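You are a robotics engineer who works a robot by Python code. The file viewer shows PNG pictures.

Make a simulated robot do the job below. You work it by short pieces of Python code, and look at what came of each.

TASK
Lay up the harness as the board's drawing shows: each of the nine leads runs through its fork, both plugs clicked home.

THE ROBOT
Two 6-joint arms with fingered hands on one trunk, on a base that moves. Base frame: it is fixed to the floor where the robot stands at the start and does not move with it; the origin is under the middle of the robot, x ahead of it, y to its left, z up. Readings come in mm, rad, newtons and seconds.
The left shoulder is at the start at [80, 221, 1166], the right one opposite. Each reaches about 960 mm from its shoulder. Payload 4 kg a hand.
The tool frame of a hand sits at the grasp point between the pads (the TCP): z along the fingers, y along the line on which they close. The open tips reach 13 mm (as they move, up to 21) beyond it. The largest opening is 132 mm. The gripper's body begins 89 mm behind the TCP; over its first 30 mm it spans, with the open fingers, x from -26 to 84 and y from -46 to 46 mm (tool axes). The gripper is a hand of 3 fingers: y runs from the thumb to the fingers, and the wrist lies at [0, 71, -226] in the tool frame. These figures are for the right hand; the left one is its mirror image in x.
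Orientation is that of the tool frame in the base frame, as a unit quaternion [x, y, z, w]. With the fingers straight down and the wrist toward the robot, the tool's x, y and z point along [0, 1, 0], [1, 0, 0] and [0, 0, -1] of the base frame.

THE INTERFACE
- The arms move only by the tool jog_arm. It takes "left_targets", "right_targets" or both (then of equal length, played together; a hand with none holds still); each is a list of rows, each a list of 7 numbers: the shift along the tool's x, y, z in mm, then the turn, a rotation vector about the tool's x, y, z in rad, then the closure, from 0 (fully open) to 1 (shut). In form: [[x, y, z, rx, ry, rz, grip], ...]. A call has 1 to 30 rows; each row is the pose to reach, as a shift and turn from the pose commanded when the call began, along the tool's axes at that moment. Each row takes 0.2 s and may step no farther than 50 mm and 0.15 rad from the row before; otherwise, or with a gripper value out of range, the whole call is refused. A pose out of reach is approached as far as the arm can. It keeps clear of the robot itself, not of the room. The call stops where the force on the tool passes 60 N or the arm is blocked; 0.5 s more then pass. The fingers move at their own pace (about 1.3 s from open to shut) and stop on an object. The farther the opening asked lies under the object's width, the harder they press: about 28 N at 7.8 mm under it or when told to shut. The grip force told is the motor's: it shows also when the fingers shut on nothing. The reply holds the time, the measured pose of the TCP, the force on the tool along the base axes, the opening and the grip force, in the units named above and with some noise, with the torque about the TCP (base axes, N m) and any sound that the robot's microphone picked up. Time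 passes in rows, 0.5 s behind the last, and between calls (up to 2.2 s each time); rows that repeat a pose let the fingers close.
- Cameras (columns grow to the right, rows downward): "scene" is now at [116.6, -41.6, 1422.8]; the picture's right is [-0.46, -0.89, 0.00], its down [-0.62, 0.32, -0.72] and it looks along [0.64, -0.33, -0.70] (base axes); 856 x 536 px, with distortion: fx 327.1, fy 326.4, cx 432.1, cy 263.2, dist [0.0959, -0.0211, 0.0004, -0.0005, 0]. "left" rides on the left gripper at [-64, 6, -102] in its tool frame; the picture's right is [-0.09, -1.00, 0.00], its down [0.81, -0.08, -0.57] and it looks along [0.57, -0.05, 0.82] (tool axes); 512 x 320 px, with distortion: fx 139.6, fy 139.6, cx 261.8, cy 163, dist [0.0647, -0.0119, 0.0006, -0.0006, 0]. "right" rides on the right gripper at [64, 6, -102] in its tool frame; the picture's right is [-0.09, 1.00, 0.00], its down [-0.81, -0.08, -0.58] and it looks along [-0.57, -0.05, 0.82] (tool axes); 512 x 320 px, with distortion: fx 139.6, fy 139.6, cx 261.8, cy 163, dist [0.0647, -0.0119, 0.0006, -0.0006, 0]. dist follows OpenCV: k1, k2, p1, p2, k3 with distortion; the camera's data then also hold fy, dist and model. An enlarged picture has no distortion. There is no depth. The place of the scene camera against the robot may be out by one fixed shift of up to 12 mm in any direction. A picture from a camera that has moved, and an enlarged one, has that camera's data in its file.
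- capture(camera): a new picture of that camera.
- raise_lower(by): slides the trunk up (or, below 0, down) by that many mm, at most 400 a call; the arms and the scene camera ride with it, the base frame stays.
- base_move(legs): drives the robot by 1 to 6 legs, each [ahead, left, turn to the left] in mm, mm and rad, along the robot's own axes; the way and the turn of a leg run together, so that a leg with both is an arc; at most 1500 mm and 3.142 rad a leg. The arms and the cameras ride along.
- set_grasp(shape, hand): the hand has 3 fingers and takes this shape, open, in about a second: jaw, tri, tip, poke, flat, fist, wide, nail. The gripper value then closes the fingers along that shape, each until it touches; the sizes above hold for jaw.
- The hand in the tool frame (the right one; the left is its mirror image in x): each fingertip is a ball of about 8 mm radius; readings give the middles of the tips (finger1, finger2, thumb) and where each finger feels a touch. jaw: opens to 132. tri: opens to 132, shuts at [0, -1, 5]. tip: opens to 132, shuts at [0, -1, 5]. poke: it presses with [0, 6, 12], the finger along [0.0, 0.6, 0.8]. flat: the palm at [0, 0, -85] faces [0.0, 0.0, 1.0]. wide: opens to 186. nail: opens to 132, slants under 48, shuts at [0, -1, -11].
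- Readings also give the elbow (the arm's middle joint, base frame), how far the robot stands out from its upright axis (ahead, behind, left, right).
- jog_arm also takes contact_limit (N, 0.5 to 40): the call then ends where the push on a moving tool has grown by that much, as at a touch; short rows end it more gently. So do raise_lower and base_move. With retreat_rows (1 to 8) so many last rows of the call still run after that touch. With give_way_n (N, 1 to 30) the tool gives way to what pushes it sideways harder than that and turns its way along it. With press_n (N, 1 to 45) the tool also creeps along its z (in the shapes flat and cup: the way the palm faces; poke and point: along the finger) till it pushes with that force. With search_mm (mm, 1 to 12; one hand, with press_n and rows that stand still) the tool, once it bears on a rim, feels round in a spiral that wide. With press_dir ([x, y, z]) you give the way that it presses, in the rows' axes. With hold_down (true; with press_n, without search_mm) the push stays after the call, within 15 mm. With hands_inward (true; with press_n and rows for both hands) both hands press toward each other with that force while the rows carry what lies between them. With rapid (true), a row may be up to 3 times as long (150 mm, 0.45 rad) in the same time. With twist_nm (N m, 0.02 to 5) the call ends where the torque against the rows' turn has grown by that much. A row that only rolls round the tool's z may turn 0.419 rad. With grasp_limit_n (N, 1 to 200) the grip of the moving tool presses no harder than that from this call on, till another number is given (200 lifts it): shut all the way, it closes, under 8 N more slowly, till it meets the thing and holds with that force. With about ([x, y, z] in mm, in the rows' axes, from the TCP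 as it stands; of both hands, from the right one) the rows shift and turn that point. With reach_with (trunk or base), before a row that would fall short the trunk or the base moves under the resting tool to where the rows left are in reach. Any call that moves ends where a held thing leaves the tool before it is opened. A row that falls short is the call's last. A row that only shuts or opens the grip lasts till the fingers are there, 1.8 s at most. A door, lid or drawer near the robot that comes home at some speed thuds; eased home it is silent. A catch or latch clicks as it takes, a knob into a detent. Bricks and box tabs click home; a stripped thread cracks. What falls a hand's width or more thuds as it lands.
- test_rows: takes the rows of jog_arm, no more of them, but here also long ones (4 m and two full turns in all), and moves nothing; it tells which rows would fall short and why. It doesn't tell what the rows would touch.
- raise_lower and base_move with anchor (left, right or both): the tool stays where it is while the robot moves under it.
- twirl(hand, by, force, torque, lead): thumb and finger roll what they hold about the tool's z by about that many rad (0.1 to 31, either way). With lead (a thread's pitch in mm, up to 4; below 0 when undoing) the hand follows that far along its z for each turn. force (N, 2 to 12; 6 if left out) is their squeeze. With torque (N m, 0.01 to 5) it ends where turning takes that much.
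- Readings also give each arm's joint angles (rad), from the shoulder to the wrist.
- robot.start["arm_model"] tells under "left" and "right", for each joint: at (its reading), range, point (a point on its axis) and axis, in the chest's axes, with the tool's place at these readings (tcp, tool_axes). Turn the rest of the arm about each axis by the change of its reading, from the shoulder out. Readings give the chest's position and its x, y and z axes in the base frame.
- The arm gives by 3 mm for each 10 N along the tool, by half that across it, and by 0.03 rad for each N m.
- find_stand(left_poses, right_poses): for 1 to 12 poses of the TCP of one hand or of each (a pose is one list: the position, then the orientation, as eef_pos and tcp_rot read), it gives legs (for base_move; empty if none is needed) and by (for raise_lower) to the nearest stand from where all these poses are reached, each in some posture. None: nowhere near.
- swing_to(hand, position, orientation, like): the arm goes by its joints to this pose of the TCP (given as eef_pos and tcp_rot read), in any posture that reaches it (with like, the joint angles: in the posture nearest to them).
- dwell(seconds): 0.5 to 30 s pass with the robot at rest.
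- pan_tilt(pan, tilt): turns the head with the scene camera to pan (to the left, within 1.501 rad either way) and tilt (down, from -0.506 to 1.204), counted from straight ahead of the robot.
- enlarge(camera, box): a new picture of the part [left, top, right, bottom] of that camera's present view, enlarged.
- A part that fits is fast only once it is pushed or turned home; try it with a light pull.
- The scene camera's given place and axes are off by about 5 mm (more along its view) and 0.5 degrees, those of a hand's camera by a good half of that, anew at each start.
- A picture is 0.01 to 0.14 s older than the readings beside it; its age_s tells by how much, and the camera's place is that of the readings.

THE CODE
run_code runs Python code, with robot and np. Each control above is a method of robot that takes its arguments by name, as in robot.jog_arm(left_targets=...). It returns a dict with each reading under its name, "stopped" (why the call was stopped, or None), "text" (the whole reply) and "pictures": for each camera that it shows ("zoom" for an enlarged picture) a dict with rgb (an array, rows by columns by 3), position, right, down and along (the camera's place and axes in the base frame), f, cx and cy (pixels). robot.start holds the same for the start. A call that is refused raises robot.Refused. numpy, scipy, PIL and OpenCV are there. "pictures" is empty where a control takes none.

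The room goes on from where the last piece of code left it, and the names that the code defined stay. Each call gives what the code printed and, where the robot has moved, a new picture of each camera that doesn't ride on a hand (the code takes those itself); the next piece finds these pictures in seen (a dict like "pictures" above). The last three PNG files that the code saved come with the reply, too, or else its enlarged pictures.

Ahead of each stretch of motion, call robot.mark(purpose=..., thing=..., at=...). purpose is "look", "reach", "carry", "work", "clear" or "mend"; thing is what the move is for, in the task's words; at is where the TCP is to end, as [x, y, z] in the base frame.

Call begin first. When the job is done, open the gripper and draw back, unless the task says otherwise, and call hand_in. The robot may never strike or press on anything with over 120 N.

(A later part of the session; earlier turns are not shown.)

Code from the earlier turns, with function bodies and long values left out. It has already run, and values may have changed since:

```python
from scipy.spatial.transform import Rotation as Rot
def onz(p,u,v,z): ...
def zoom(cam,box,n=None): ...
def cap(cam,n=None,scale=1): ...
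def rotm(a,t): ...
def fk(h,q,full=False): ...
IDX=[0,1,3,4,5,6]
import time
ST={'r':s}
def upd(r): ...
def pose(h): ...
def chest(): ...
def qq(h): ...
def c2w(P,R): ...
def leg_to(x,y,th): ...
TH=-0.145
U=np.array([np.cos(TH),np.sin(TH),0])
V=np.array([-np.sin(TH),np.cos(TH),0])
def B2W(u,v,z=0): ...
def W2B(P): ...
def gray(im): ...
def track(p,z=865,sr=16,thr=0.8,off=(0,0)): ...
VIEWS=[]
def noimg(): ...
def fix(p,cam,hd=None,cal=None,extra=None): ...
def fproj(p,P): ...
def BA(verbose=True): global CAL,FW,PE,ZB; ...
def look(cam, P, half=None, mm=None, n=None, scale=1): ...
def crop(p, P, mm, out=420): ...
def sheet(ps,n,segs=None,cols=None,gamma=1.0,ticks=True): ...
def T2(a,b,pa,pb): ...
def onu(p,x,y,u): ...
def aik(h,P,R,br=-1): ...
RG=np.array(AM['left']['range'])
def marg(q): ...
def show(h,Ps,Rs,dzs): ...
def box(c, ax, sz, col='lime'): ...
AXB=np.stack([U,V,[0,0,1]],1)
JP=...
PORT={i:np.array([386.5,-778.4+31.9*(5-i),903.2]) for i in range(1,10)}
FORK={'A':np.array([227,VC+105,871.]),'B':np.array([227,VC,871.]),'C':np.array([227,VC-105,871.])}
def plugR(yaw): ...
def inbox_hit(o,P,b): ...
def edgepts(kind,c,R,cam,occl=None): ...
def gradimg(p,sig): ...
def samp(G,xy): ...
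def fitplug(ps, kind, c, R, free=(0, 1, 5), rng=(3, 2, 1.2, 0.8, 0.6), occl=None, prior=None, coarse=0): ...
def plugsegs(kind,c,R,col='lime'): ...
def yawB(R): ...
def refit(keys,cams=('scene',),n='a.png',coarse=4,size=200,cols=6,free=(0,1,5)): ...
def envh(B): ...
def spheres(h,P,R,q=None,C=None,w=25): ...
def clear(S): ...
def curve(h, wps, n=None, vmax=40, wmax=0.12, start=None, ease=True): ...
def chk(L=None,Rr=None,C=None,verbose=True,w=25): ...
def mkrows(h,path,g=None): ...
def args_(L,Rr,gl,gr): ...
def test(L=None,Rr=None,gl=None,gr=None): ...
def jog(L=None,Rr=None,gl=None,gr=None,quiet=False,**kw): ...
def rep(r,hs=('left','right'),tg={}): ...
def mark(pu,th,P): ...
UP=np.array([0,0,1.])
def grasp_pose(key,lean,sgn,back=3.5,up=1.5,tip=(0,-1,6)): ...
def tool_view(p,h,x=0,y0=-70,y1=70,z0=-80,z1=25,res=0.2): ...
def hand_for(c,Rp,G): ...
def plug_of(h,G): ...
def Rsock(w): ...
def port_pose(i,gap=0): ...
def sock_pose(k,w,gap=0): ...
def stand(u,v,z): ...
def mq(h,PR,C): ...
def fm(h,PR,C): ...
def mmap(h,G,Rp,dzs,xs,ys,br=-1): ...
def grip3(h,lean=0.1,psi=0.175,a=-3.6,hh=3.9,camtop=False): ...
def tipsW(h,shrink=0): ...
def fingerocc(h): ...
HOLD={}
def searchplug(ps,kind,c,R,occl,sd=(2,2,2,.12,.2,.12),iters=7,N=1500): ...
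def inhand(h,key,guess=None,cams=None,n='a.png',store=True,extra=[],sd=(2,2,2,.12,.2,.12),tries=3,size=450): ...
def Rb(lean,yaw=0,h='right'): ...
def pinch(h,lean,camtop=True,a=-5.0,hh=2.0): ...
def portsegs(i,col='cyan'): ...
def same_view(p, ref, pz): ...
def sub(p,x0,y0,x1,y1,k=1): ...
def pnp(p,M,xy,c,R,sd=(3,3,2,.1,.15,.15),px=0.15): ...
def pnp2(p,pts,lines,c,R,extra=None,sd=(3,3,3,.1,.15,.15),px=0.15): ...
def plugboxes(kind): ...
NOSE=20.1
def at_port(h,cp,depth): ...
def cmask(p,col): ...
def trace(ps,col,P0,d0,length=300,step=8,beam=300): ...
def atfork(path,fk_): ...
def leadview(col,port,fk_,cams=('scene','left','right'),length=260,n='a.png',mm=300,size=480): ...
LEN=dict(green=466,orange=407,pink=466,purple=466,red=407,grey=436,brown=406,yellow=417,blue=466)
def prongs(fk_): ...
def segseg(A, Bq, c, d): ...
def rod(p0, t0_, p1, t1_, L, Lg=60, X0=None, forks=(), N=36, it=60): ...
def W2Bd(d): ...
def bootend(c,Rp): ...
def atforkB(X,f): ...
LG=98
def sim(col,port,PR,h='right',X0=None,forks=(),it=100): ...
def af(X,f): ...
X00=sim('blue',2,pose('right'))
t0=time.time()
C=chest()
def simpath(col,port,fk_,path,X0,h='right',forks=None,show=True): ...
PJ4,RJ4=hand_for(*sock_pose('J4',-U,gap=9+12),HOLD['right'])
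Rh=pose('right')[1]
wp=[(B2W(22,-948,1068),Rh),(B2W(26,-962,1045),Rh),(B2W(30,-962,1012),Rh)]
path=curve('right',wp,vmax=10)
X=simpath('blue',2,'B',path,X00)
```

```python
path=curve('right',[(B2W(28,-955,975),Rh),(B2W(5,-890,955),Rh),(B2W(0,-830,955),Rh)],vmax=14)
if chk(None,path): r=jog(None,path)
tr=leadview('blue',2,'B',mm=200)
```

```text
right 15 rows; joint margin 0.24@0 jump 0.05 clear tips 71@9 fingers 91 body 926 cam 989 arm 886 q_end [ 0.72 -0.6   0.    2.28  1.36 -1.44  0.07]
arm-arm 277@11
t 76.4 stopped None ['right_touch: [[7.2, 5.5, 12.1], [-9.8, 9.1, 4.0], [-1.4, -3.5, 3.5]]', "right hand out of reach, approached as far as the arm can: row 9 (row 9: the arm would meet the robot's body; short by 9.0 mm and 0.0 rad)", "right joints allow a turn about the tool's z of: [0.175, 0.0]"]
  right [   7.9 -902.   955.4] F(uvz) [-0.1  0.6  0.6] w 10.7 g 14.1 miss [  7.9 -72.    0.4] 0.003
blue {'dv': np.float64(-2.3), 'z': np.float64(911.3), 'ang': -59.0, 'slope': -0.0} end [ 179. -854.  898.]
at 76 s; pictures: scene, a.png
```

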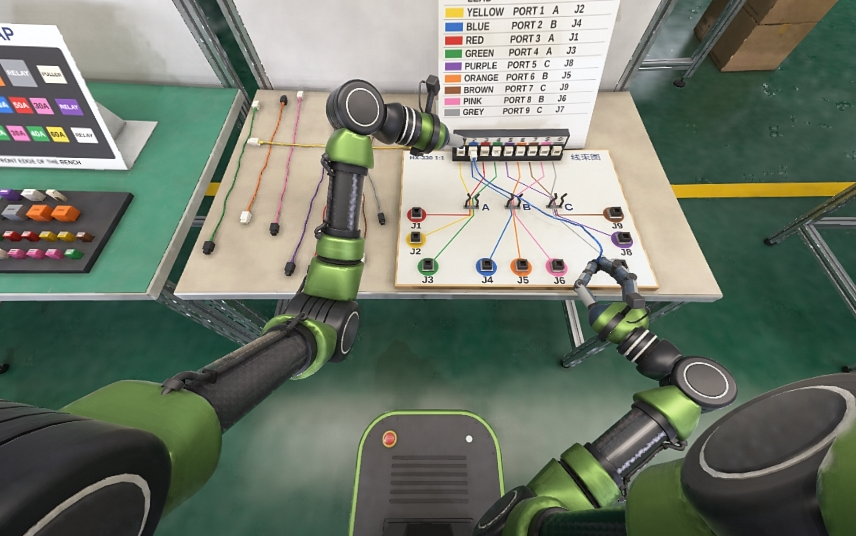

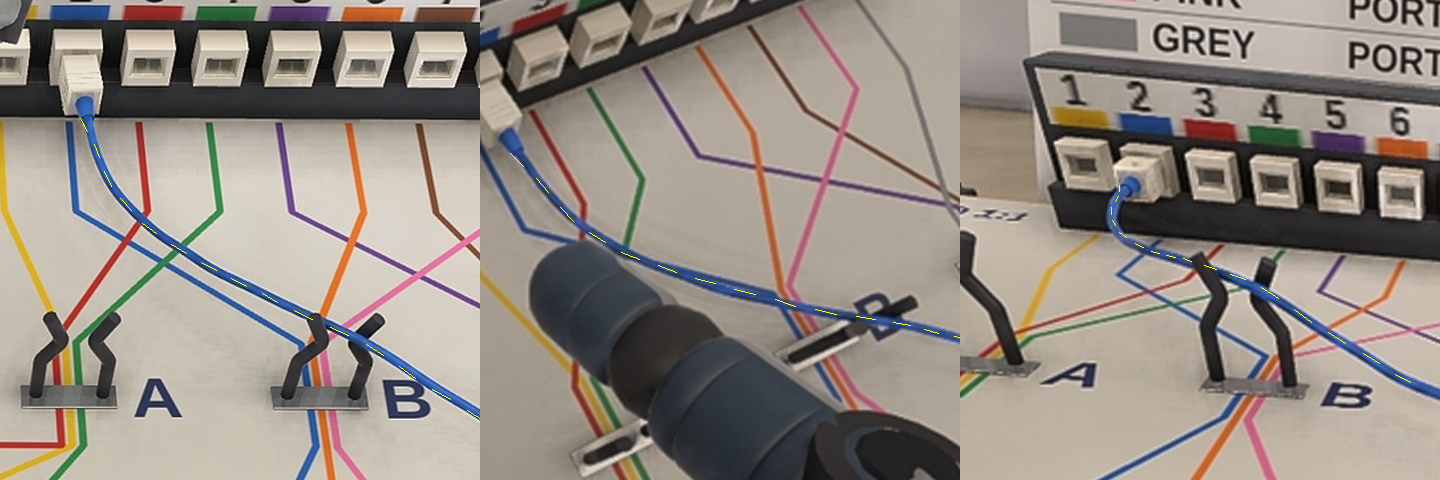

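```python
for st in((-426,-450),(-426,-490),(-450,-450),(-470,-450),(-470,-490),(-500,-450)):
    print(st,fm('right',(PJ4,RJ4),stand(*st,1320)))
X=sim('blue',2,pose('right'),X0=X,forks=('B',))
for d in((0,118),(-24,118),(-44,118)):
    P,R=pose('right');simpath('blue',2,'B',[(P+(U*d[0]+V*d[1])*t,R) for t in np.linspace(0.1,1,10)],X)
```

```text
(-426, -450) 0.55 [0.2, -0.6, 2.0, 1.8, -0.7, -0.5]
(-426, -490) 0.32 [-0.0, -0.6, 2.0, 2.0, -0.5, -0.7]
(-450, -450) 0.51 [0.2, -0.5, 2.0, 1.8, -0.7, -0.5]
(-470, -450) 0.49 [0.2, -0.5, 1.9, 1.8, -0.6, -0.5]
(-470, -490) 0.30 [-0.0, -0.5, 1.9, 1.9, -0.5, -0.6]
(-500, -450) 0.46 [0.2, -0.4, 1.9, 1.7, -0.6, -0.4]
[(71.0, 873.6, -26.0), (81.4, 873.7, -19.0), (88.8, 873.8, -14.0), (94.8, 873.8, -9.0), (100.0, 873.7, -5.0), (104.6, 873.7, -1.0), (109.0, 873.7, 3.0), (113.0, 873.6, 6.0), (116.9, 873.6, 9.0), (120.7, 873.5, 12.0)]
[(68.2, 873.6, -27.0), (77.7, 873.7, -21.0), (84.7, 873.8, -16.0), (90.3, 873.8, -12.0), (95.0, 873.8, -8.0), (99.2, 873.8, -5.0), (102.9, 873.8, -2.0), (106.4, 873.8, 1.0), (109.6, 873.7, 4.0), (112.5, 873.7, 7.0)]
[(65.7, 873.5, -29.0), (73.8, 873.7, -24.0), (80.1, 873.7, -19.0), (85.1, 873.8, -15.0), (89.2, 873.8, -12.0), (92.7, 873.8, -9.0), (95.7, 873.9, -7.0), (98.3, 873.9, -4.0), (100.5, 873.9, -2.0), (102.3, 873.9, -0.0)]
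at 76 s; pictures: none, as the robot has not moved
```

```python
def baseB(): return W2B([*ST['r']['robot x, y, heading'][:2],0])
def shiftfor(u,v): b=baseB();return U*(u-b[0])+V*(v-b[1])
D=shiftfor(-455,-455)
ok=test(None,curve('right',[(PJ4-D+UP*30,RJ4),(PJ4-D-UP*22,RJ4)]))
def gobase(u,v,th=None,**kw):
    T=B2W(u,v);r=upd(robot.base_move(legs=[leg_to(T[0],T[1],TH if th is None else th)],**kw));rep(r);print('base',baseB()[:2],r['robot x, y, heading'][2]-TH);return r
if ok:
    gobase(-455,-455)
    tr=leadview('blue',2,'B',mm=260,cams=('scene','right'),length=330)
```

```text
test: right hand would fall short: row 1, 2, 3, 4, 5 (row 1: the arm would meet the robot's body; short by 43.0 mm and 0.087 rad; another posture of the arm reaches the last pose; with reach_with the robot looks for a place from which the rows are in reach)
at 76 s; pictures: scene
```

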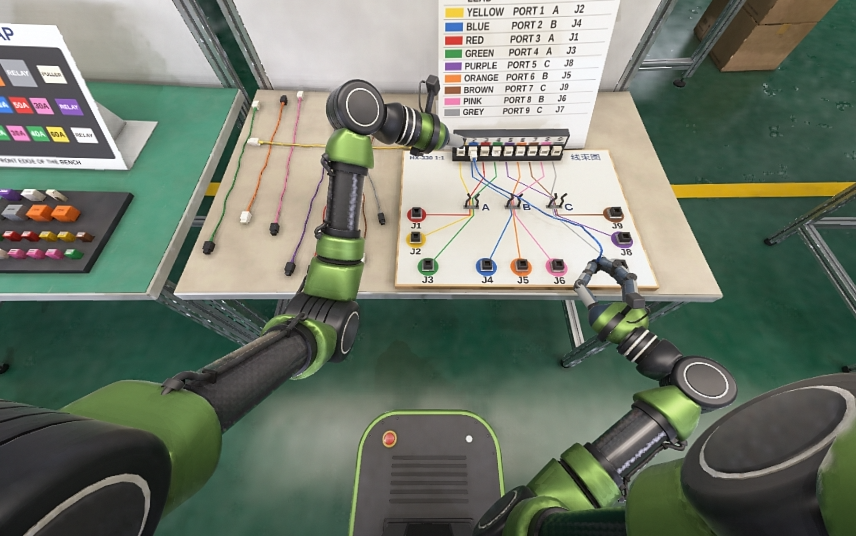

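```python
import re
def firstfail(h,poses):
    t=robot.test_rows(**{h+'_targets':mkrows(h,poses)})['text']
    m=re.search(r'row (\d+): ([^;]*)',t)
    return (None,'') if t.startswith('every') else (int(m.group(1)),m.group(2))
print(qq('right'))
qs=qq('right').copy();qs[1]=0.0;qs[3]=1.8
for q1 in(-1.2,-0.9,-0.6,-0.3,-0.1,0.1,0.3,0.5,0.8,1.1):
    qa=np.array([q1,0.9 if q1<-0.5 else 0.2,0,1.5,1.0,-1.2,0.5]);q2s=np.arange(qa[1],-0.95,-0.08)[:24]
    poses=[c2w(*fk('right',qq('right')+(qs-qq('right'))*t)) for t in(.3,1)]+[c2w(*fk('right',qs+(qa-qs)*t)) for t in(.25,.5,.75)]
    poses+=[c2w(*fk('right',np.array([q1,q2,0,1.5+(qa[1]-q2)*0.5,1.0,-1.2,0.5]))) for q2 in q2s]
    k,why=firstfail('right',poses);print(q1,k,why,None if k is None or k<6 else round(q2s[k-6],2))
```

```text
[ 0.95 -0.43  0.    2.19  1.4  -1.68  0.1 ]
-1.2 5 the arm would meet the other arm None
-0.9 5 the arm would meet the other arm None
-0.6 8 the arm would meet the other arm 0.74
-0.3 None  None
-0.1 None  None
0.1 None  None
0.3 14 the arm would meet the robot's body -0.44
0.5 14 the arm would meet the robot's body -0.44
0.8 14 the arm would meet the robot's body -0.44
1.1 16 the arm would meet the robot's body -0.6
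at 76 s; pictures: scene
```

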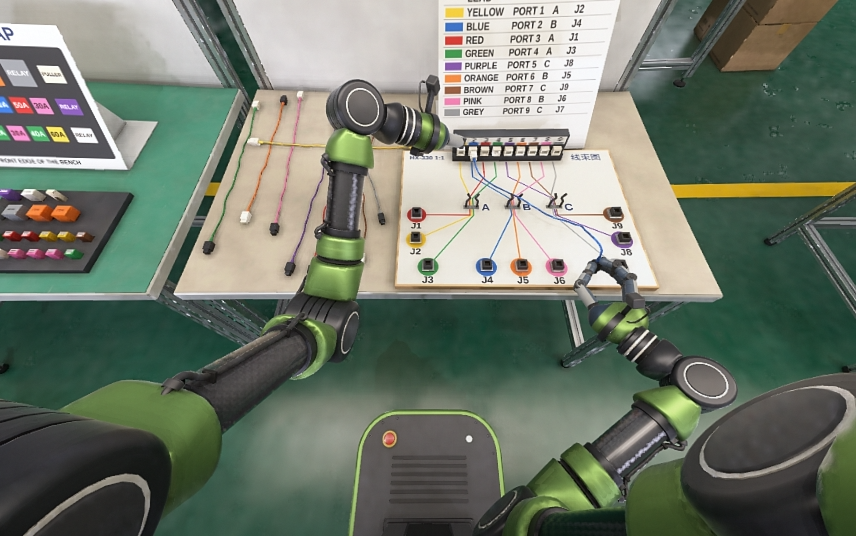

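```python
def marg(q):
    if q is None: return -9
    m=min((q-RG[:,0])[IDX].min(),(RG[:,1]-q)[IDX].min())
    return min(m,q[3]-0.3,abs(q[5])-0.15,max(q[1]+0.39,0.15-q[0]))
Cn=stand(-545,-465,1320);print(fm('right',(PJ4,RJ4),Cn),fm('right',pose('right'),Cn))
gobase(-545,-465,anchor='right')
path=curve('right',[(B2W(-5,-820,950),Rh),(B2W(5,-740,950),RJ4)],vmax=16)
if chk(None,path): r=jog(None,path)
tr=leadview('blue',2,'B',mm=260,cams=('scene','left','right'),length=330)
```

```text
0.13 [0.1, -0.3, 1.8, 1.7, -0.5, -0.4] 0.39 [0.9, -0.0, 1.8, 1.4, -1.6, 0.2]
t 80.1 stopped None ['right_touch: [[7.6, 6.4, 11.9], [-10.7, 8.6, 3.7], [-0.7, -3.5, 4.1]]']
  left [ 143.2 -497.  1060.8] F(uvz) [-0.5 -0.3 -0.6] w 22.8 g 0.1
  right [   8.4 -902.5  953.3] F(uvz) [ 0.2 -0.2 -0.7] w 11.0 g 15.2
base [-547.88 -467.74] 0.004999999999999977
right 11 rows; joint margin 0.03@10 jump 0.15 clear tips 66@4 fingers 926 body 866 cam 950 arm 881 q_end [ 0.27 -0.36  0.    1.93  1.65 -0.7  -0.3 ]
arm-arm 236@10
t 83.4 stopped None ['right_touch: [[7.1, 5.8, 11.4], [-10.0, 9.2, 3.3], [-1.7, -4.2, 3.9]]', "right joints allow a turn about the tool's z of: [1.222, -4.363]"]
  right [   6.9 -736.7  951. ] F(uvz) [-0.3 -0.1 -0.1] w 10.2 g 13.8 miss [1.9 3.3 1. ] 0.003
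blue {'dv': np.float64(-3.8), 'z': np.float64(910.4), 'ang': -51.0, 'slope': 6.0} end [ 123. -750. 1004.]
at 83 s; pictures: scene, a.png
```

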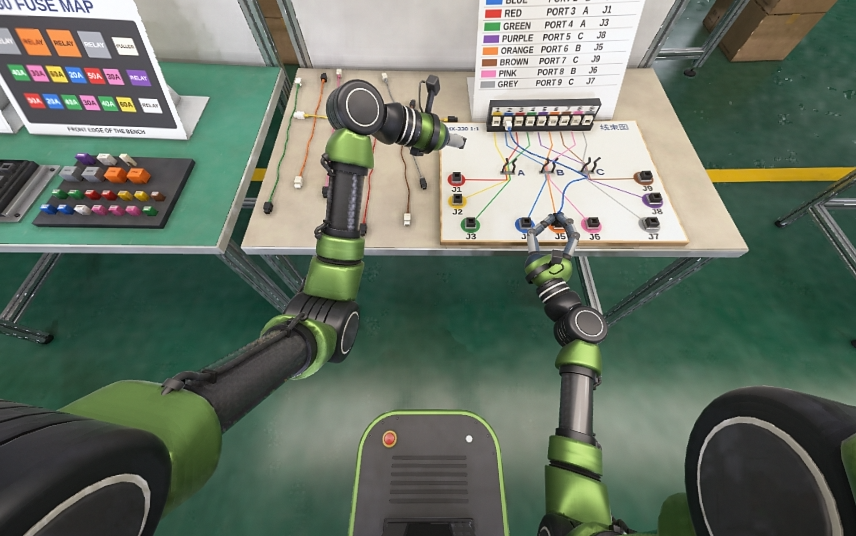

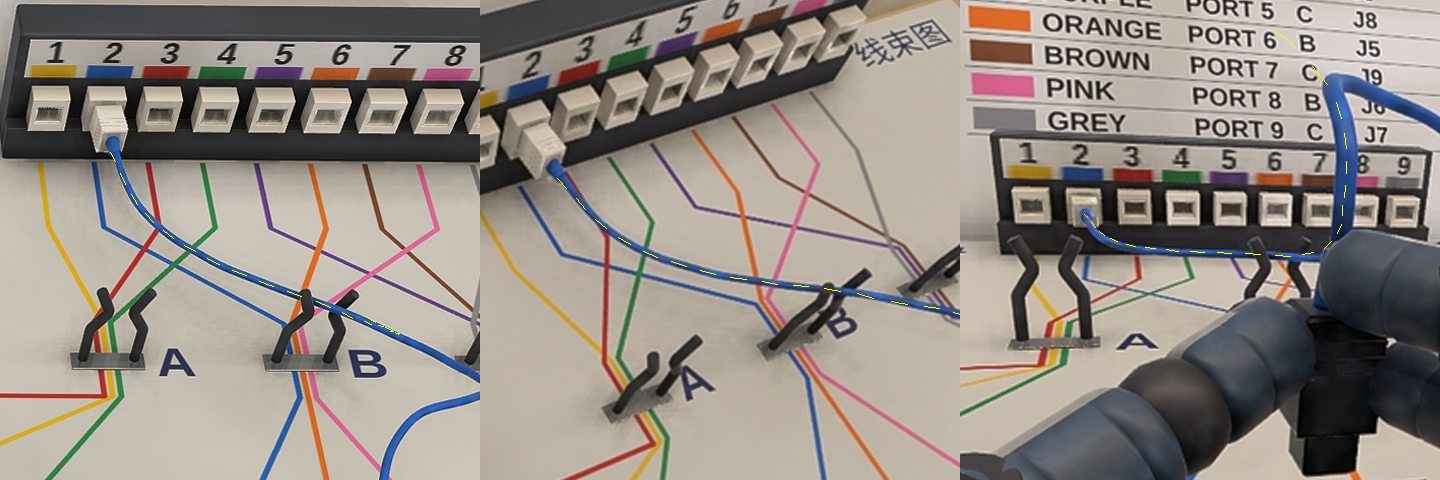

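```python
def initX(col,port,fk_,PR,h='right',z=885,N=36):
    c=PR[0]-(PR[1]@HOLD[h][1].T)@HOLD[h][0];Rp=PR[1]@HOLD[h][1].T;p1,t1=bootend(c,Rp);p0=PORT[port]-[32,0,0];f=FORK[fk_].copy();f[2]=z
    pts=np.array([p0,p0-[25,0,0],f+[25,0,0],f-[25,0,0],p1+t1*35,p1]);d=np.r_[0,np.cumsum(np.linalg.norm(np.diff(pts,axis=0),axis=1))]
    return np.stack([np.interp(np.linspace(0,d[-1],N+1),d,pts[:,k]) for k in range(3)],1)
C=chest()
for ln in(1.3,0.9):
  for u,v,z in((-20,-740,900),(-50,-740,890),(-70,-740,890),(-85,-740,890),(-40,-660,890),(-60,-660,890),(-30,-600,890)):
    PR=(B2W(u,v,z),Rb(ln));X=sim('blue',2,PR,X0=initX('blue',2,'B',PR),forks=('B',),it=300)
    print(ln,(u,v,z),af(X,'B'),'stretch %.2f'%((np.linalg.norm(np.diff(X,axis=0),axis=1).mean()-468/36)*3000),fm('right',PR,C))
```

```text
1.3 (-20, -740, 900) (7.4, 873.0, -47.0) stretch -175.80 0.06 [0.5, -0.3, 2.0, 1.3, -1.2, 0.4]
1.3 (-50, -740, 890) (8.5, 873.2, -38.0) stretch -125.28 -0.01 [0.6, -0.4, 2.1, 1.3, -1.3, 0.3]
1.3 (-70, -740, 890) (9.3, 873.6, -27.0) stretch 1.92 -0.06 [0.6, -0.4, 2.1, 1.3, -1.3, 0.3]
1.3 (-85, -740, 890) (9.8, 879.0, -19.0) stretch 321.39 -0.09 [0.6, -0.5, 2.1, 1.4, -1.4, 0.3]
1.3 (-40, -660, 890) (9.5, 873.4, -24.0) stretch -75.86 -0.06 [0.2, -0.5, 2.1, 1.3, -0.9, 0.4]
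1.3 (-60, -660, 890) (10.1, 874.2, -13.0) stretch 179.36 -0.08 [0.2, -0.5, 2.1, 1.3, -1.0, 0.4]
1.3 (-30, -600, 890) (10.5, 874.8, -4.0) stretch 239.53 0.23 [-0.1, -0.4, 2.1, 1.2, -0.7, 0.5]
0.9 (-20, -740, 900) (-6.9, 872.9, -51.0) stretch -203.42 0.19 [0.4, -0.2, 2.2, 1.0, -1.5, 1.0]
0.9 (-50, -740, 890) (7.7, 873.3, -45.0) stretch -173.28 0.11 [0.5, -0.3, 2.2, 1.0, -1.5, 0.9]
0.9 (-70, -740, 890) (8.8, 873.6, -35.0) stretch -104.90 0.06 [0.5, -0.3, 2.2, 1.0, -1.5, 0.9]
0.9 (-85, -740, 890) (9.5, 874.4, -24.0) stretch 81.38 0.02 [0.5, -0.4, 2.3, 1.0, -1.5, 0.9]
0.9 (-40, -660, 890) (8.9, 873.5, -31.0) stretch -154.23 0.06 [0.2, -0.3, 2.2, 0.9, -1.3, 1.1]
0.9 (-60, -660, 890) (9.8, 874.1, -20.0) stretch -19.42 0.01 [0.2, -0.4, 2.3, 0.9, -1.3, 1.0]
0.9 (-30, -600, 890) (10.3, 874.6, -9.0) stretch 43.57 0.21 [-0.1, -0.3, 2.2, 0.7, -1.1, 1.2]
at 83 s; pictures: none, as the robot has not moved
```

```python
path=curve('right',[(B2W(-18,-690,928),Rb(1.25,0.1)),(B2W(-24,-620,915),Rb(1.1))],vmax=14)
X=simpath('blue',2,'B',path,sim('blue',2,pose('right'),X0=initX('blue',2,'B',pose('right')),forks=('B',),it=300))
chk(None,path)
if test(None,path): r=jog(None,path,contact_limit=3)
tr=leadview('blue',2,'B',mm=260,cams=('scene','left','right'),length=280)
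```

```text
[(8.4, 873.4, -40.0), (8.5, 873.2, -39.0), (8.5, 872.9, -38.0), (8.5, 872.8, -38.0), (8.6, 872.8, -37.0), (8.7, 872.8, -35.0), (8.9, 872.9, -32.0), (9.1, 873.0, -29.0), (9.4, 873.1, -25.0), (9.7, 873.2, -20.0), (9.9, 873.4, -16.0)]
right 11 rows; joint margin 0.01@2 jump 0.16 clear tips 56@4 fingers 919 body 877 cam 955 arm 890 q_end [ 0.01 -0.37  0.    2.22  0.89 -0.99  0.97]
arm-arm 183@10
test: every row is in reach
t 89.1 stopped None ['right_touch: [[7.3, 6.4, 11.9], [-10.2, 8.6, 3.5], [-2.2, -4.1, 4.7]]', "right joints allow a turn about the tool's z of: [1.047, -4.887]"]
  right [ -26.8 -624.4  915.1] F(uvz) [-0.   0.7 -0.1] w 10.2 g 12.8 miss [-2.8 -4.4  0.1] 0.005
blue {'dv': np.float64(10.8), 'z': np.float64(876.3), 'ang': -19.0, 'slope': -6.0} end [ 125. -722.  877.]
at 89 s; pictures: scene, a.png
```

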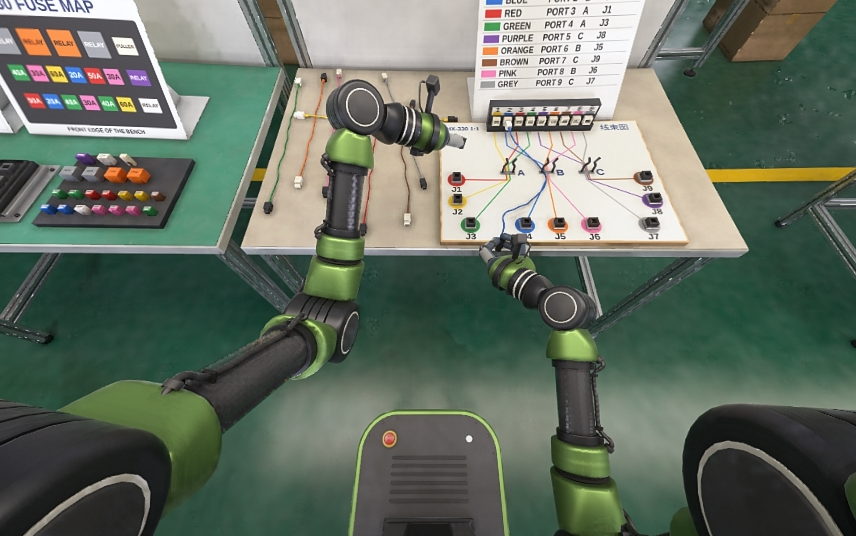

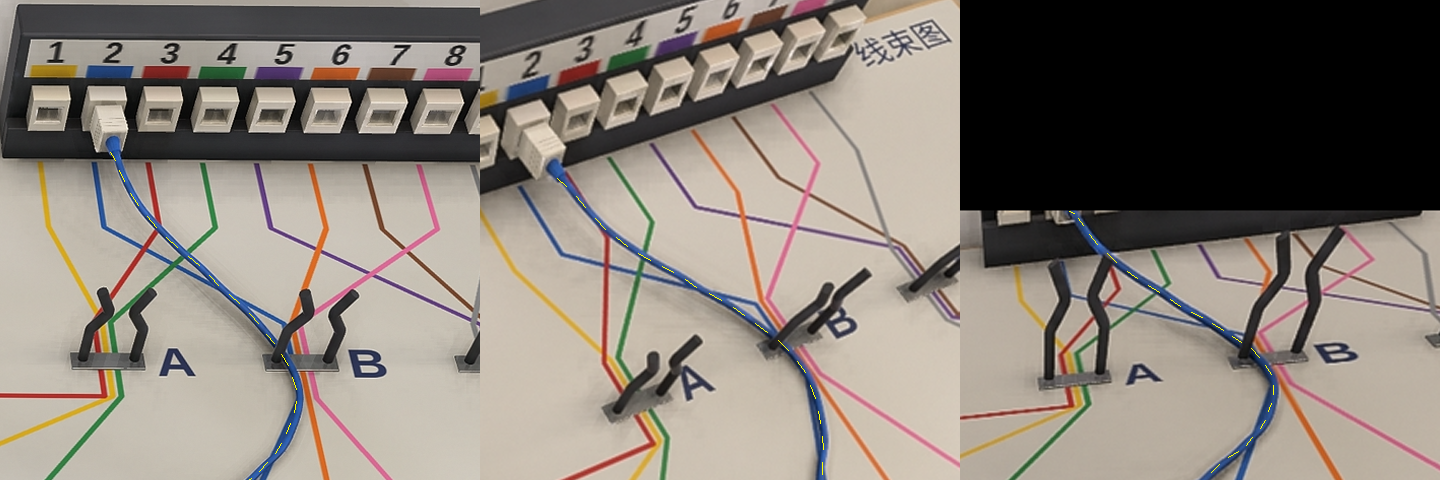

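```python
PJ4,RJ4=hand_for(*sock_pose('J4',-U,gap=9+14),HOLD['right'])
path=curve('right',[(B2W(10,-660,945),Rb(1.4,0.1)),(PJ4,RJ4)],vmax=16);mark('work','black plug of the blue lead into J4',PJ4-UP*23)
if chk(None,path): r=jog(None,path)
def socksegs(k,col='cyan',c=None):
    c=B2W(*JP[k]) if c is None else c;return box(c,AXB,[(-10.5,10.5),(-10.5,10.5),(-15,0)],col)+box(c,AXB,[(-5.5,5.5),(-5.5,5.5),(0,0)],col)
c,Rp=plug_of('right',HOLD['right']);cm=c-UP*12
pj=[crop(look(k,cm,mm=150),cm,80,480) for k in('right','scene','left')]
sheet(pj,'a.png',gamma=0.55);sheet(pj,'b.png',plugsegs('k',c,Rp)+socksegs('J4'),gamma=0.55)
```

```text
right 9 rows; joint margin 0.04@1 jump 0.20 clear tips 44@7 fingers 35 body 846 cam 930 arm 864 q_end [ 0.08 -0.26  0.    1.8   1.73 -0.52 -0.4 ]
arm-arm 183@3
t 91.5 stopped None ['right_touch: [[7.3, 6.0, 11.3], [-11.0, 8.5, 4.2], [-2.4, -4.9, 4.8]]', "right joints allow a turn about the tool's z of: [1.047, -4.538]"]
  right [  48.7 -696.   929. ] F(uvz) [-0.4  0.5 -0.8] w 10.1 g 13.1 miss [ 0.4  0.1 -1.3] 0.006
at 92 s; pictures: scene, a.png, b.png
```

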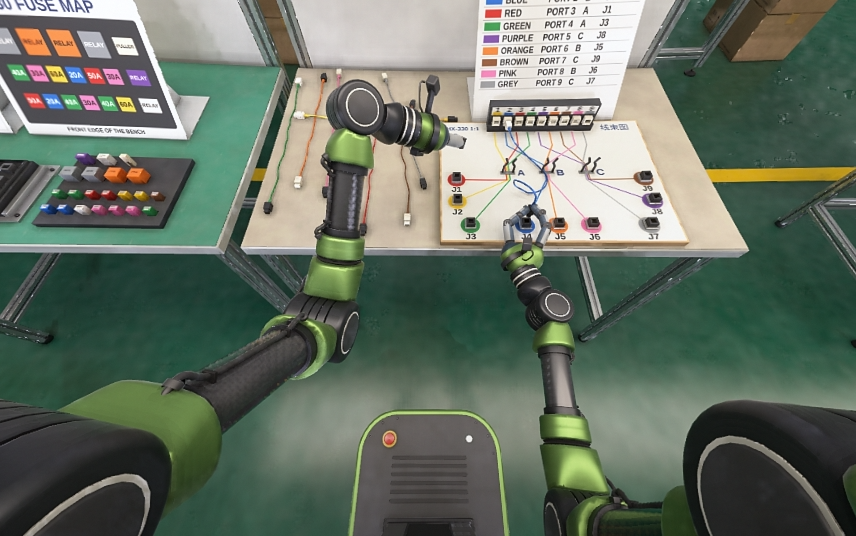

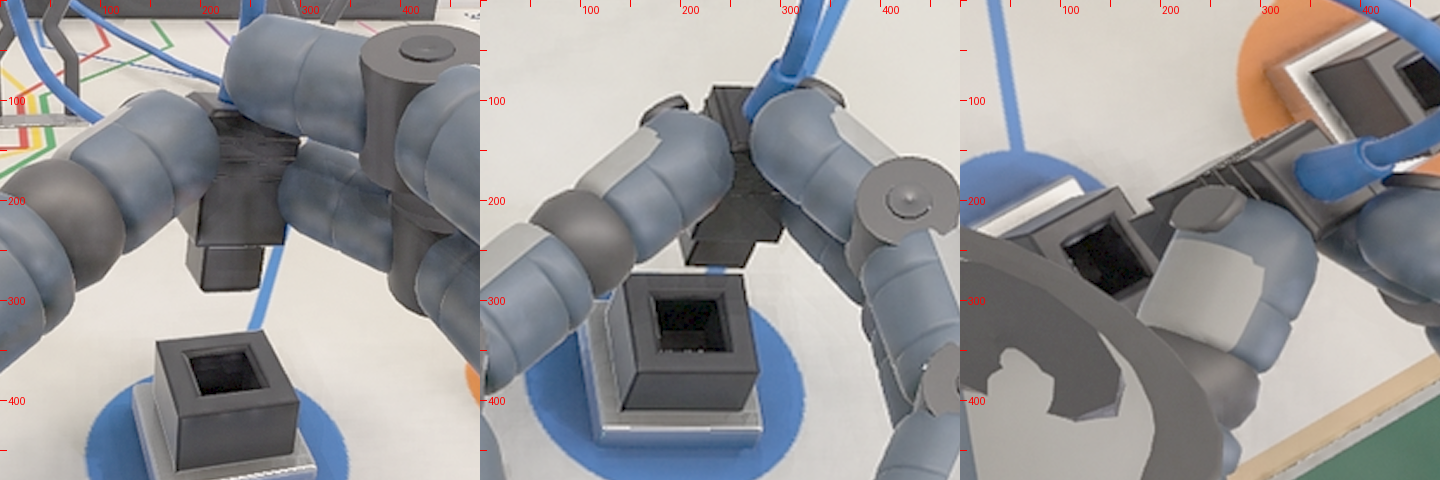

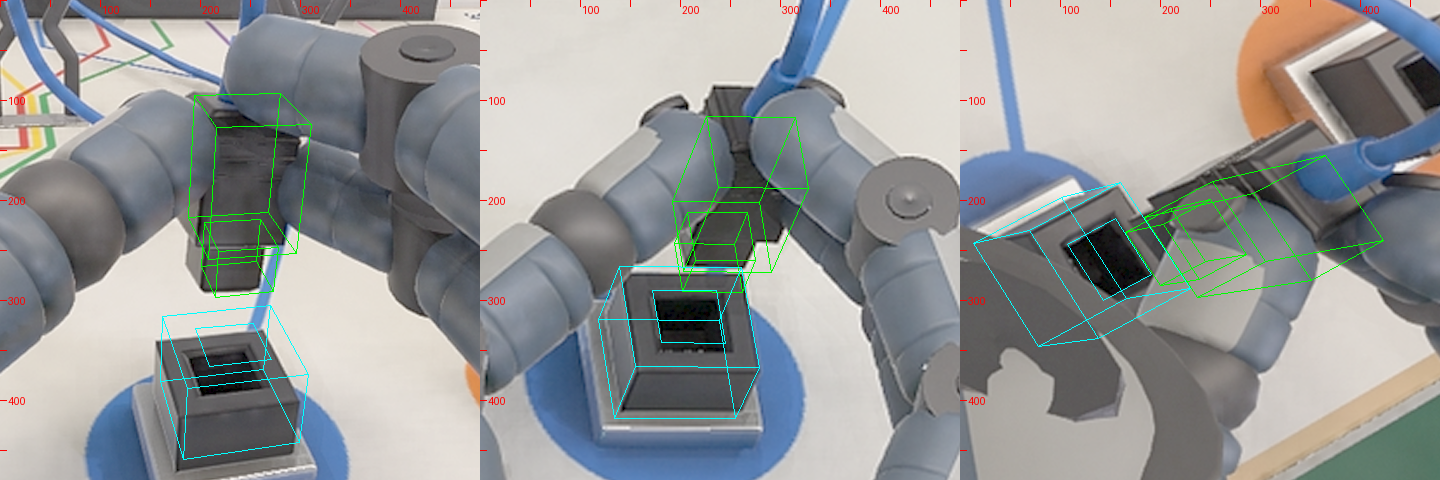

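```python
def addnow(tag,cams=('scene','left','right'),thr=0.8):
    hd=ST['r']['robot x, y, heading'][2]
    for cm in cams:
        if cm=='scene':
            p0=fix(cap('scene'),'scene');xy=fproj(p0,np.array([B2W(u,v,ZB) for u in(0,440) for v in(-490,-1070)]))
            bs=[[max(xy[:,0].min(),0),max(xy[:,1].min(),0),min(xy[:,0].max(),856),min(xy[:,1].max(),536)]]
        else: bs=[[0,0,256,160],[128,0,384,160],[256,0,512,160],[0,140,256,300],[256,140,512,300]]
        tot=[]
        for b in bs:
            z0=zoom(cm,b);zf=fix(z0,cm);o=track(zf,z=ZB,sr=22,thr=thr)
            # keep only matches near the present model
            o={k:v for k,v in o.items() if np.linalg.norm(onz(zf,*v,ZB)-FW[k])<9}
            if o: VIEWS.append((cm,cm[0].upper()+tag,{k:v for k,v in z0.items() if k!='rgb'},hd,o));tot+=list(o)
        print(cm,tot)
addnow('4');BA();noimg()
```

```text
scene ['J6', 'J7', 'J8', 'J9', '330', 'c1', 'c3', 'A', 'B', 'C', 'x2', 'x3', 'b2', 'b3', 'b4', 'fc']
left ['HX', '330', 'HX', '330', '11', 'c3', 'x2', 'x3', 'b2', 'b3', 'b4', 'fa', 'J7', 'J8', 'J9', 'c3', 'x2', 'x3', 'b2', 'b3', 'b4', 'fa', 'fc', 'J1', 'J2', 'J3', 'J6', 'J7']
right []
ZB 870.9476372612601 +- 2.1745732697260283 xy sd [1.02 0.95]
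scene [ 2.14 -3.13 15.49] [-7.82  5.67 -3.4 ] [-2.38  1.49 -5.88]
left [-1.36 -0.83 -1.78] [ 2.67 -1.86 -0.14] []
right [-1.51 -0.71  1.2 ] [ 1.24  0.5  -2.44] []
[0.25, 0.32, 0.07, 0.03, 0.2, 0.06, 0.12, 0.09, 0.08, 0.08, 0.01, 0.13, 0.04, 0.06, 0.1, 0.13, 0.12, 0.04]
{'L3': [0.0, 0.1, -0.0, -0.0, -0.1, -0.3], 'L4': [-0.0, -0.0, 0.0, 0.1, -0.1, 0.4], 'R0': [-0.1, -0.0, 0.0, -0.6, 0.5, -0.0], 'R3': [0.1, -0.0, -0.0, -0.5, -0.6, -0.2], 'S0': [-0.1, -0.2, -0.1, -0.1, 0.5, -0.4], 'S2': [-0.0, 0.0, 0.1, -0.1, -0.1, 0.1], 'S3': [0.0, 0.0, -0.1, 0.2, 0.1, 0.0], 'S4': [0.1, 0.1, 0.0, 0.1, -0.3, 0.2]}
at 92 s; pictures: z.png
```

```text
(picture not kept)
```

```python
def shiftcam(p,P,xy):
    # move the camera sideways so that the points P project onto xy on average
    P=np.atleast_2d(P);e=(np.atleast_2d(xy)-fproj(p,P)).mean(0);k=((P.mean(0)-p['position'])@p['along'])/p['f']
    q=dict(p);d=-(p['right']*e[0]+p['down']*e[1])*k;q['position']=p['position']+d;return q,d
def boxedges(c,R,b,cam,top_only=False):
    o=R.T@(cam-c);out=[]
    for k in range(3):
        a1,a2=[m for m in range(3) if m!=k]
        if b[k][1]-b[k][0]<1: continue
        for i in(0,1):
            for j in(0,1):
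                n=max(3,int((b[k][1]-b[k][0])/1.0));P=np.zeros((n,3));P[:,k]=np.linspace(b[k][0]+1,b[k][1]-1,n);P[:,a1]=b[a1][i];P[:,a2]=b[a2][j]
                e=np.zeros(3);e[k]=1;vis=~inbox_hit(o,P,b);out+=[(c+R@p,R@e) for p in P[vis]]
    return np.array([a for a,_e in out]),np.array([e for _a,e in out])
def register(p,boxes,rng=6,occl=()):
    PE_=[boxedges(c,R,b,p['position']) for c,R,b in boxes];P=np.vstack([a for a,_e in PE_]);E=np.vstack([e for _a,e in PE_])
    keep=np.ones(len(P),bool)
    for sc_,r_ in occl:
        d=p['position']-P;d/=np.linalg.norm(d,axis=1)[:,None];t=np.maximum(((sc_-P)*d).sum(1),0);keep&=np.linalg.norm(P+d*t[:,None]-sc_,axis=1)>r_
    if keep.sum()<12: print('register: hidden');return p
    P,E=P[keep],E[keep]
    k=p['f']/((P.mean(0)-p['position'])@p['along']);gx,gy=gradimg(p,max(0.8,0.3*k));a=fproj(p,P);t=fproj(p,P+E)-a;t/=np.linalg.norm(t,axis=1)[:,None];best=np.zeros(2)
    for rg,stp in((rng,0.25),(0.3,0.05)):
        g=np.arange(-rg,rg+.01,stp)*k;D=best+np.array([[x,y] for x in g for y in g]);xy=a[None]+D[:,None]
        Gx,Gy=samp(gx,xy),samp(gy,xy);gn=np.linalg.norm(Gx*-t[None,:,1:2]+Gy*t[None,:,0:1],axis=2);gt=np.linalg.norm(Gx*t[None,:,0:1]+Gy*t[None,:,1:2],axis=2)
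        sc_=np.sqrt(np.clip(gn-gt,0,0.5)).mean(1);best=D[sc_.argmax()]
    q,d=shiftcam(p,P,a+best);print('register',p.get('cam'),(AXB.T@d).round(1),'score %.2f'%sc_.max(),len(P));return q
def sockboxes(k):
    c=B2W(*JP[k]);return [(c,AXB,[(-10.4,10.4),(-10.4,10.4),(-13,0)]),(c,AXB,[(-5.7,5.7),(-5.7,5.7),(-0.9,-0.7)])]
pr_=[register(look(k,cm,mm=150),sockboxes('J4'),occl=fingerocc('right')) for k in('right','scene','left')]
pj=[crop(p,cm,70,500) for p in pr_]
P,R=pose('right');sg=[]
for t,r_ in zip(ST['r']['right_fingertips'],(8,8,9.4)):
    for p in pj[:0]: pass
c1,R1,sc_=max([searchplug(pr_,'k',c+U*4,Rp,fingerocc('right'),(2,2,2,.1,.1,.1)) for i in range(3)],key=lambda a:a[2])
c2,R2,e=fitplug(pr_,'k',c1,R1,free=range(6),rng=(0.7,0.5),occl=fingerocc('right'))
print(W2B(c2),W2B(c2+R2[:,0]*NOSE)-JP['J4'],Rot.from_matrix(Rsock(-U).T@R2).as_rotvec(),sc_,e,[(R2.T@(t-c2)).round(1) for t,_r in tipsW('right')])
sheet(pj,'a.png',plugsegs('k',c2,R2)+socksegs('J4'),gamma=0.55)
```

```text
register right [ 1.1 -1.6  3.5] score 0.61 236
register scene [ 0.2 -0.2  0.1] score 0.66 194
register left [-0.  -0.3  0. ] score 0.44 207
[  57.3  -699.1   925.71] [ 2.61  0.73 16.28] [-0.02 -0.12 -0.05] 1.3395610350749811 0.11668354668123282 [array([-15.2,   1.7,  11.2]), array([ 4.8, 14.3,  3.8]), array([ -1.7, -13. ,   4. ])]
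at 92 s; pictures: a.png
```

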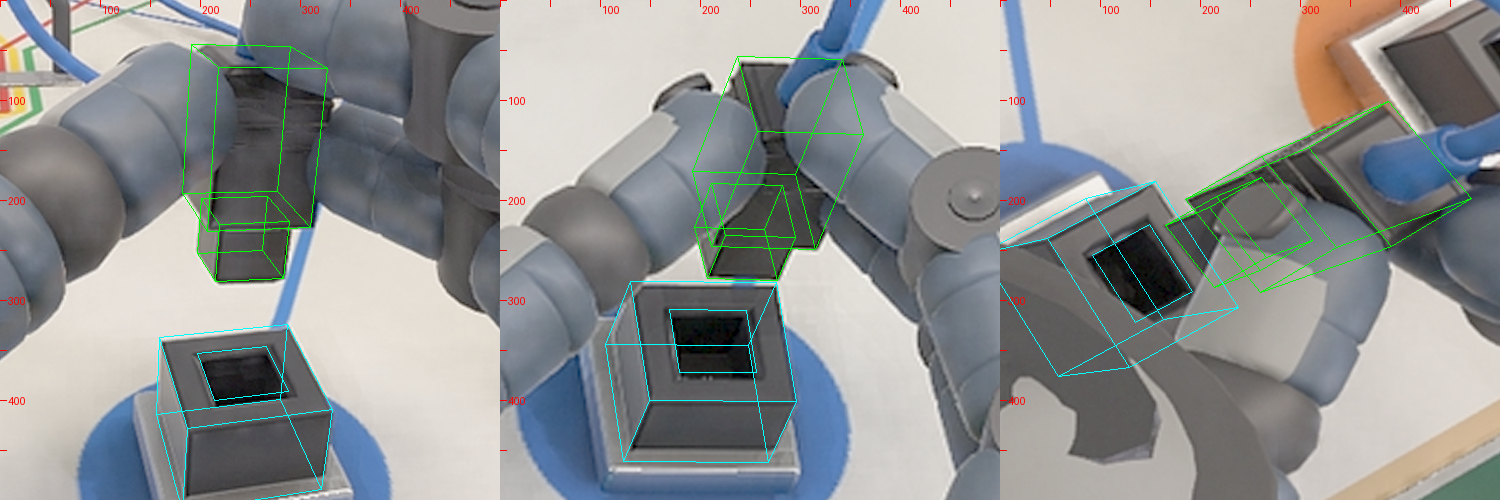

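```python
P,R=pose('right');HOLD['right']=(R2.T@(P-c2),R2.T@R)
def at_sock(h,k,w,depth,tilt=(0,0,0),off=np.zeros(3)):
    Rp=Rsock(w)@Rot.from_rotvec(tilt).as_matrix();return hand_for(B2W(*JP[k])+off-UP*depth-Rp[:,0]*NOSE,Rp,HOLD[h])
tl=(0,-0.05,0)
path=curve('right',[at_sock('right','J4',-U,-8,tl),at_sock('right','J4',-U,-3,tl)],vmax=5,wmax=0.04)+[at_sock('right','J4',-U,d,tl) for d in np.arange(-2,11,1.0)]
chk(None,path);r=jog(None,path,contact_limit=5)
def depthJ(h,k): c,Rp=plug_of(h,HOLD[h]);return (JP[k]-W2B(c+Rp[:,0]*NOSE)).round(1)
print(depthJ('right','J4'),r['right_fingertips'])
cm=B2W(*JP['J4'])+UP*10;sheet([crop(look(k,cm,mm=150),cm,70,450) for k in('right','scene','left')],'a.png',gamma=0.55)
```

```text
right 17 rows; joint margin 0.13@0 jump 0.14 clear tips 18@16 fingers 3 body 802 cam 892 arm 828 q_end [ 0.07 -0.24  0.    1.65  2.03 -0.55 -0.8 ]
arm-arm 202@0
t 95.0 stopped stopped in row 15 (right hand): the force on the tool changed by as much as was asked; the commanded pose now lies on the row's line, as far along as the tool got ['right_touch: [[7.9, 5.8, 12.5], [-9.6, 10.1, 3.8], [-2.0, -4.3, 4.4]]', "right joints allow a turn about the tool's z of: [1.047, -0.349]", "stopped in row 15 (right hand): the force on the tool changed by as much as was asked; the commanded pose now lies on the row's line, as far along as the tool got"]
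  right [  44.1 -694.3  909.5] F(uvz) [-1.  -2.1  0.8] w 10.3 g 13.6 miss [-0.3  1.3  7.4] 0.005
[ 0.4 -1.4  2.6] [[11.6, 7.6, 3.3], [-11.9, 14.7, 5.6], [0.8, -10.6, 2.0]]
at 95 s; pictures: scene, a.png
```

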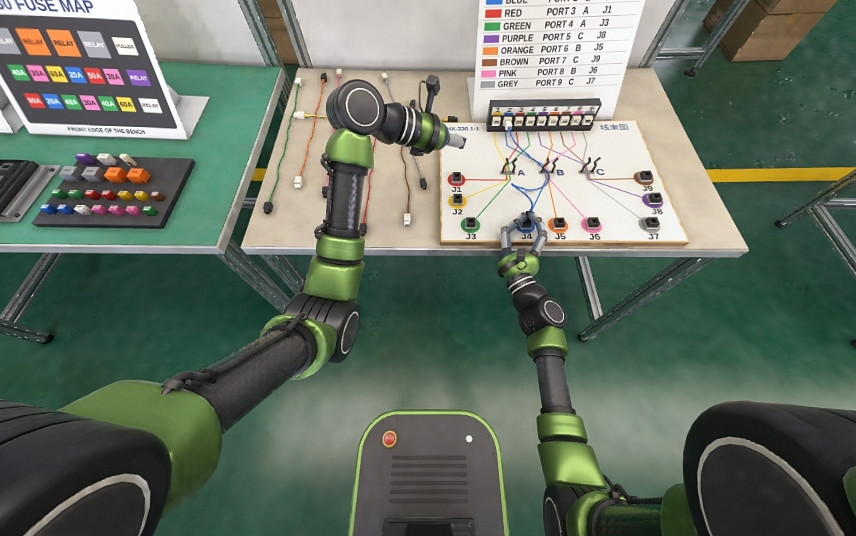

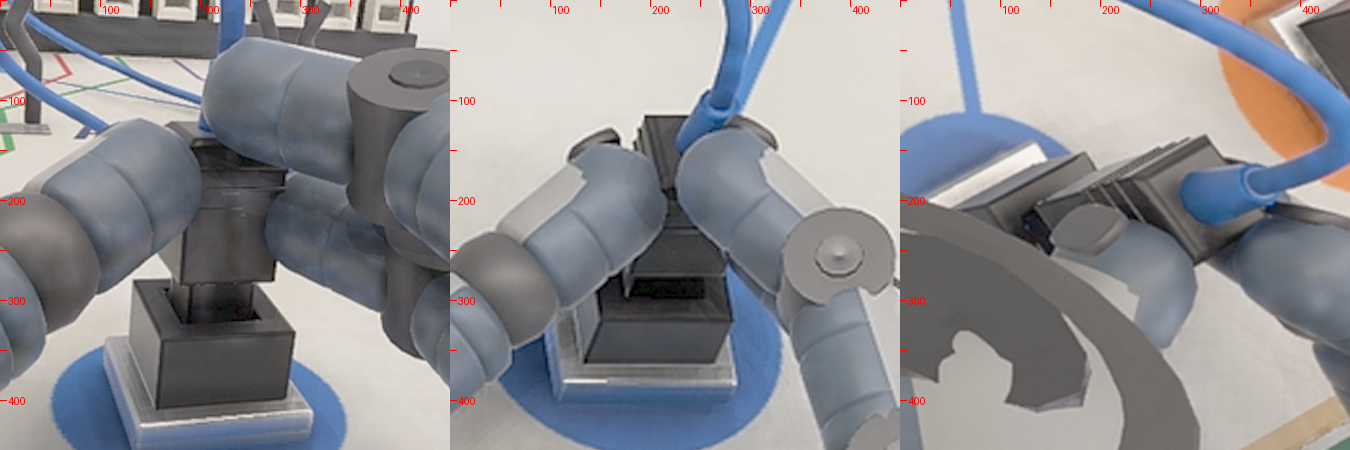

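```python
P,R=pose('right')
r=jog(None,[(P-V*0.8,R)]*8,press_n=14,press_dir=(R.T@-UP).tolist())
print(depthJ('right','J4'),r['right_fingertips'])
sheet([crop(look(k,cm,mm=150),cm,70,450) for k in('right','scene','left')],'a.png',gamma=0.55)
```

```text
t 96.8 stopped None ['left_mean force: [-0.09, -0.11, 0.11]', 'right_mean force: [-1.98, -0.71, 9.28]', 'right_touch: [[6.5, 7.4, 12.7], [-9.9, 10.2, 3.3], [-1.7, -4.4, 4.4]]', "right joints allow a turn about the tool's z of: [1.047, -0.349]", 'heard: snap']
  right [  44.2 -694.5  900.9] F(uvz) [-2.5 -1.2 11. ] w 10.3 g 13.2 miss [ 0.1  0.6 -8.6] 0.007
[ 0.1 -1.2 11.1] [[11.6, 7.6, 3.3], [-11.9, 14.7, 5.6], [0.8, -10.6, 2.0]]
at 97 s; pictures: scene, a.png
```

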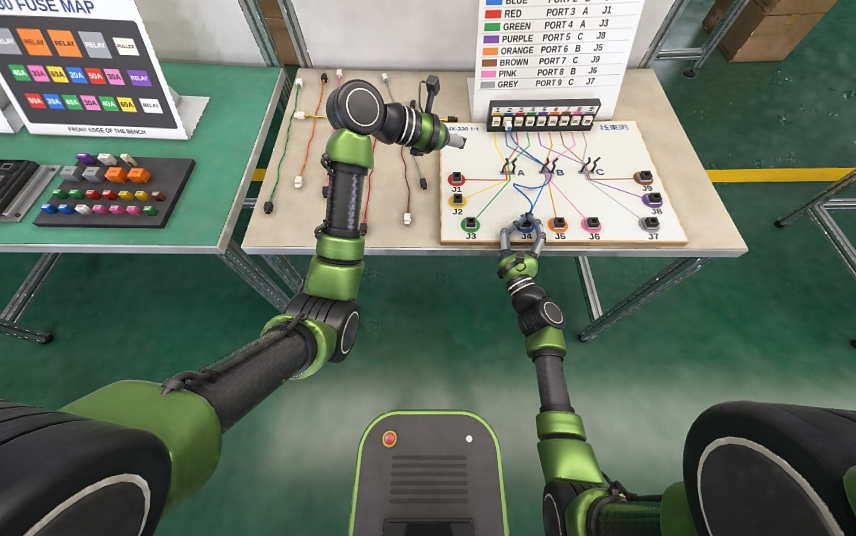

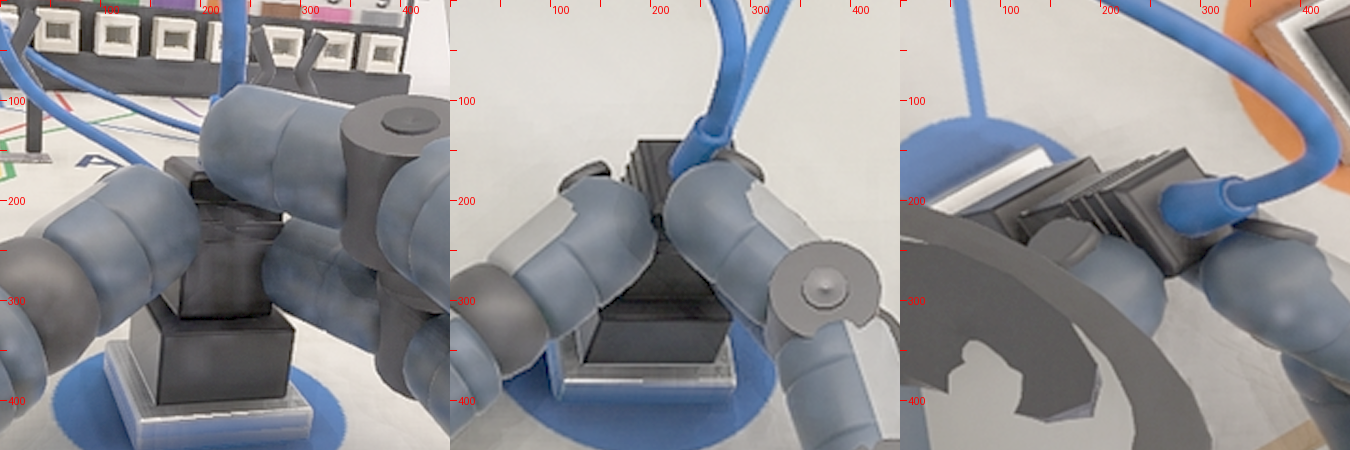

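```python
P,R=pose('right')
r=jog(None,[(P+UP*d,R) for d in(3,6,8,8,8)]);print(depthJ('right','J4'))
```

```text
t 98.1 stopped None ['left_mean force: [-0.38, 0.4, -0.05]', 'right_mean force: [-1.6, -0.55, -5.22]', 'right_touch: [[6.8, 5.7, 11.0], [-9.8, 9.5, 3.1], [-1.6, -4.4, 3.8]]', "right joints allow a turn about the tool's z of: [1.047, -0.349]"]
  right [  44.4 -694.3  903. ] F(uvz) [-0.5 -1.3 -6.1] w 10.3 g 14.0 miss [ 0.2  0.1 -5.9] 0.01
[ 0.1 -1.3  9.1]
at 98 s; pictures: scene
```

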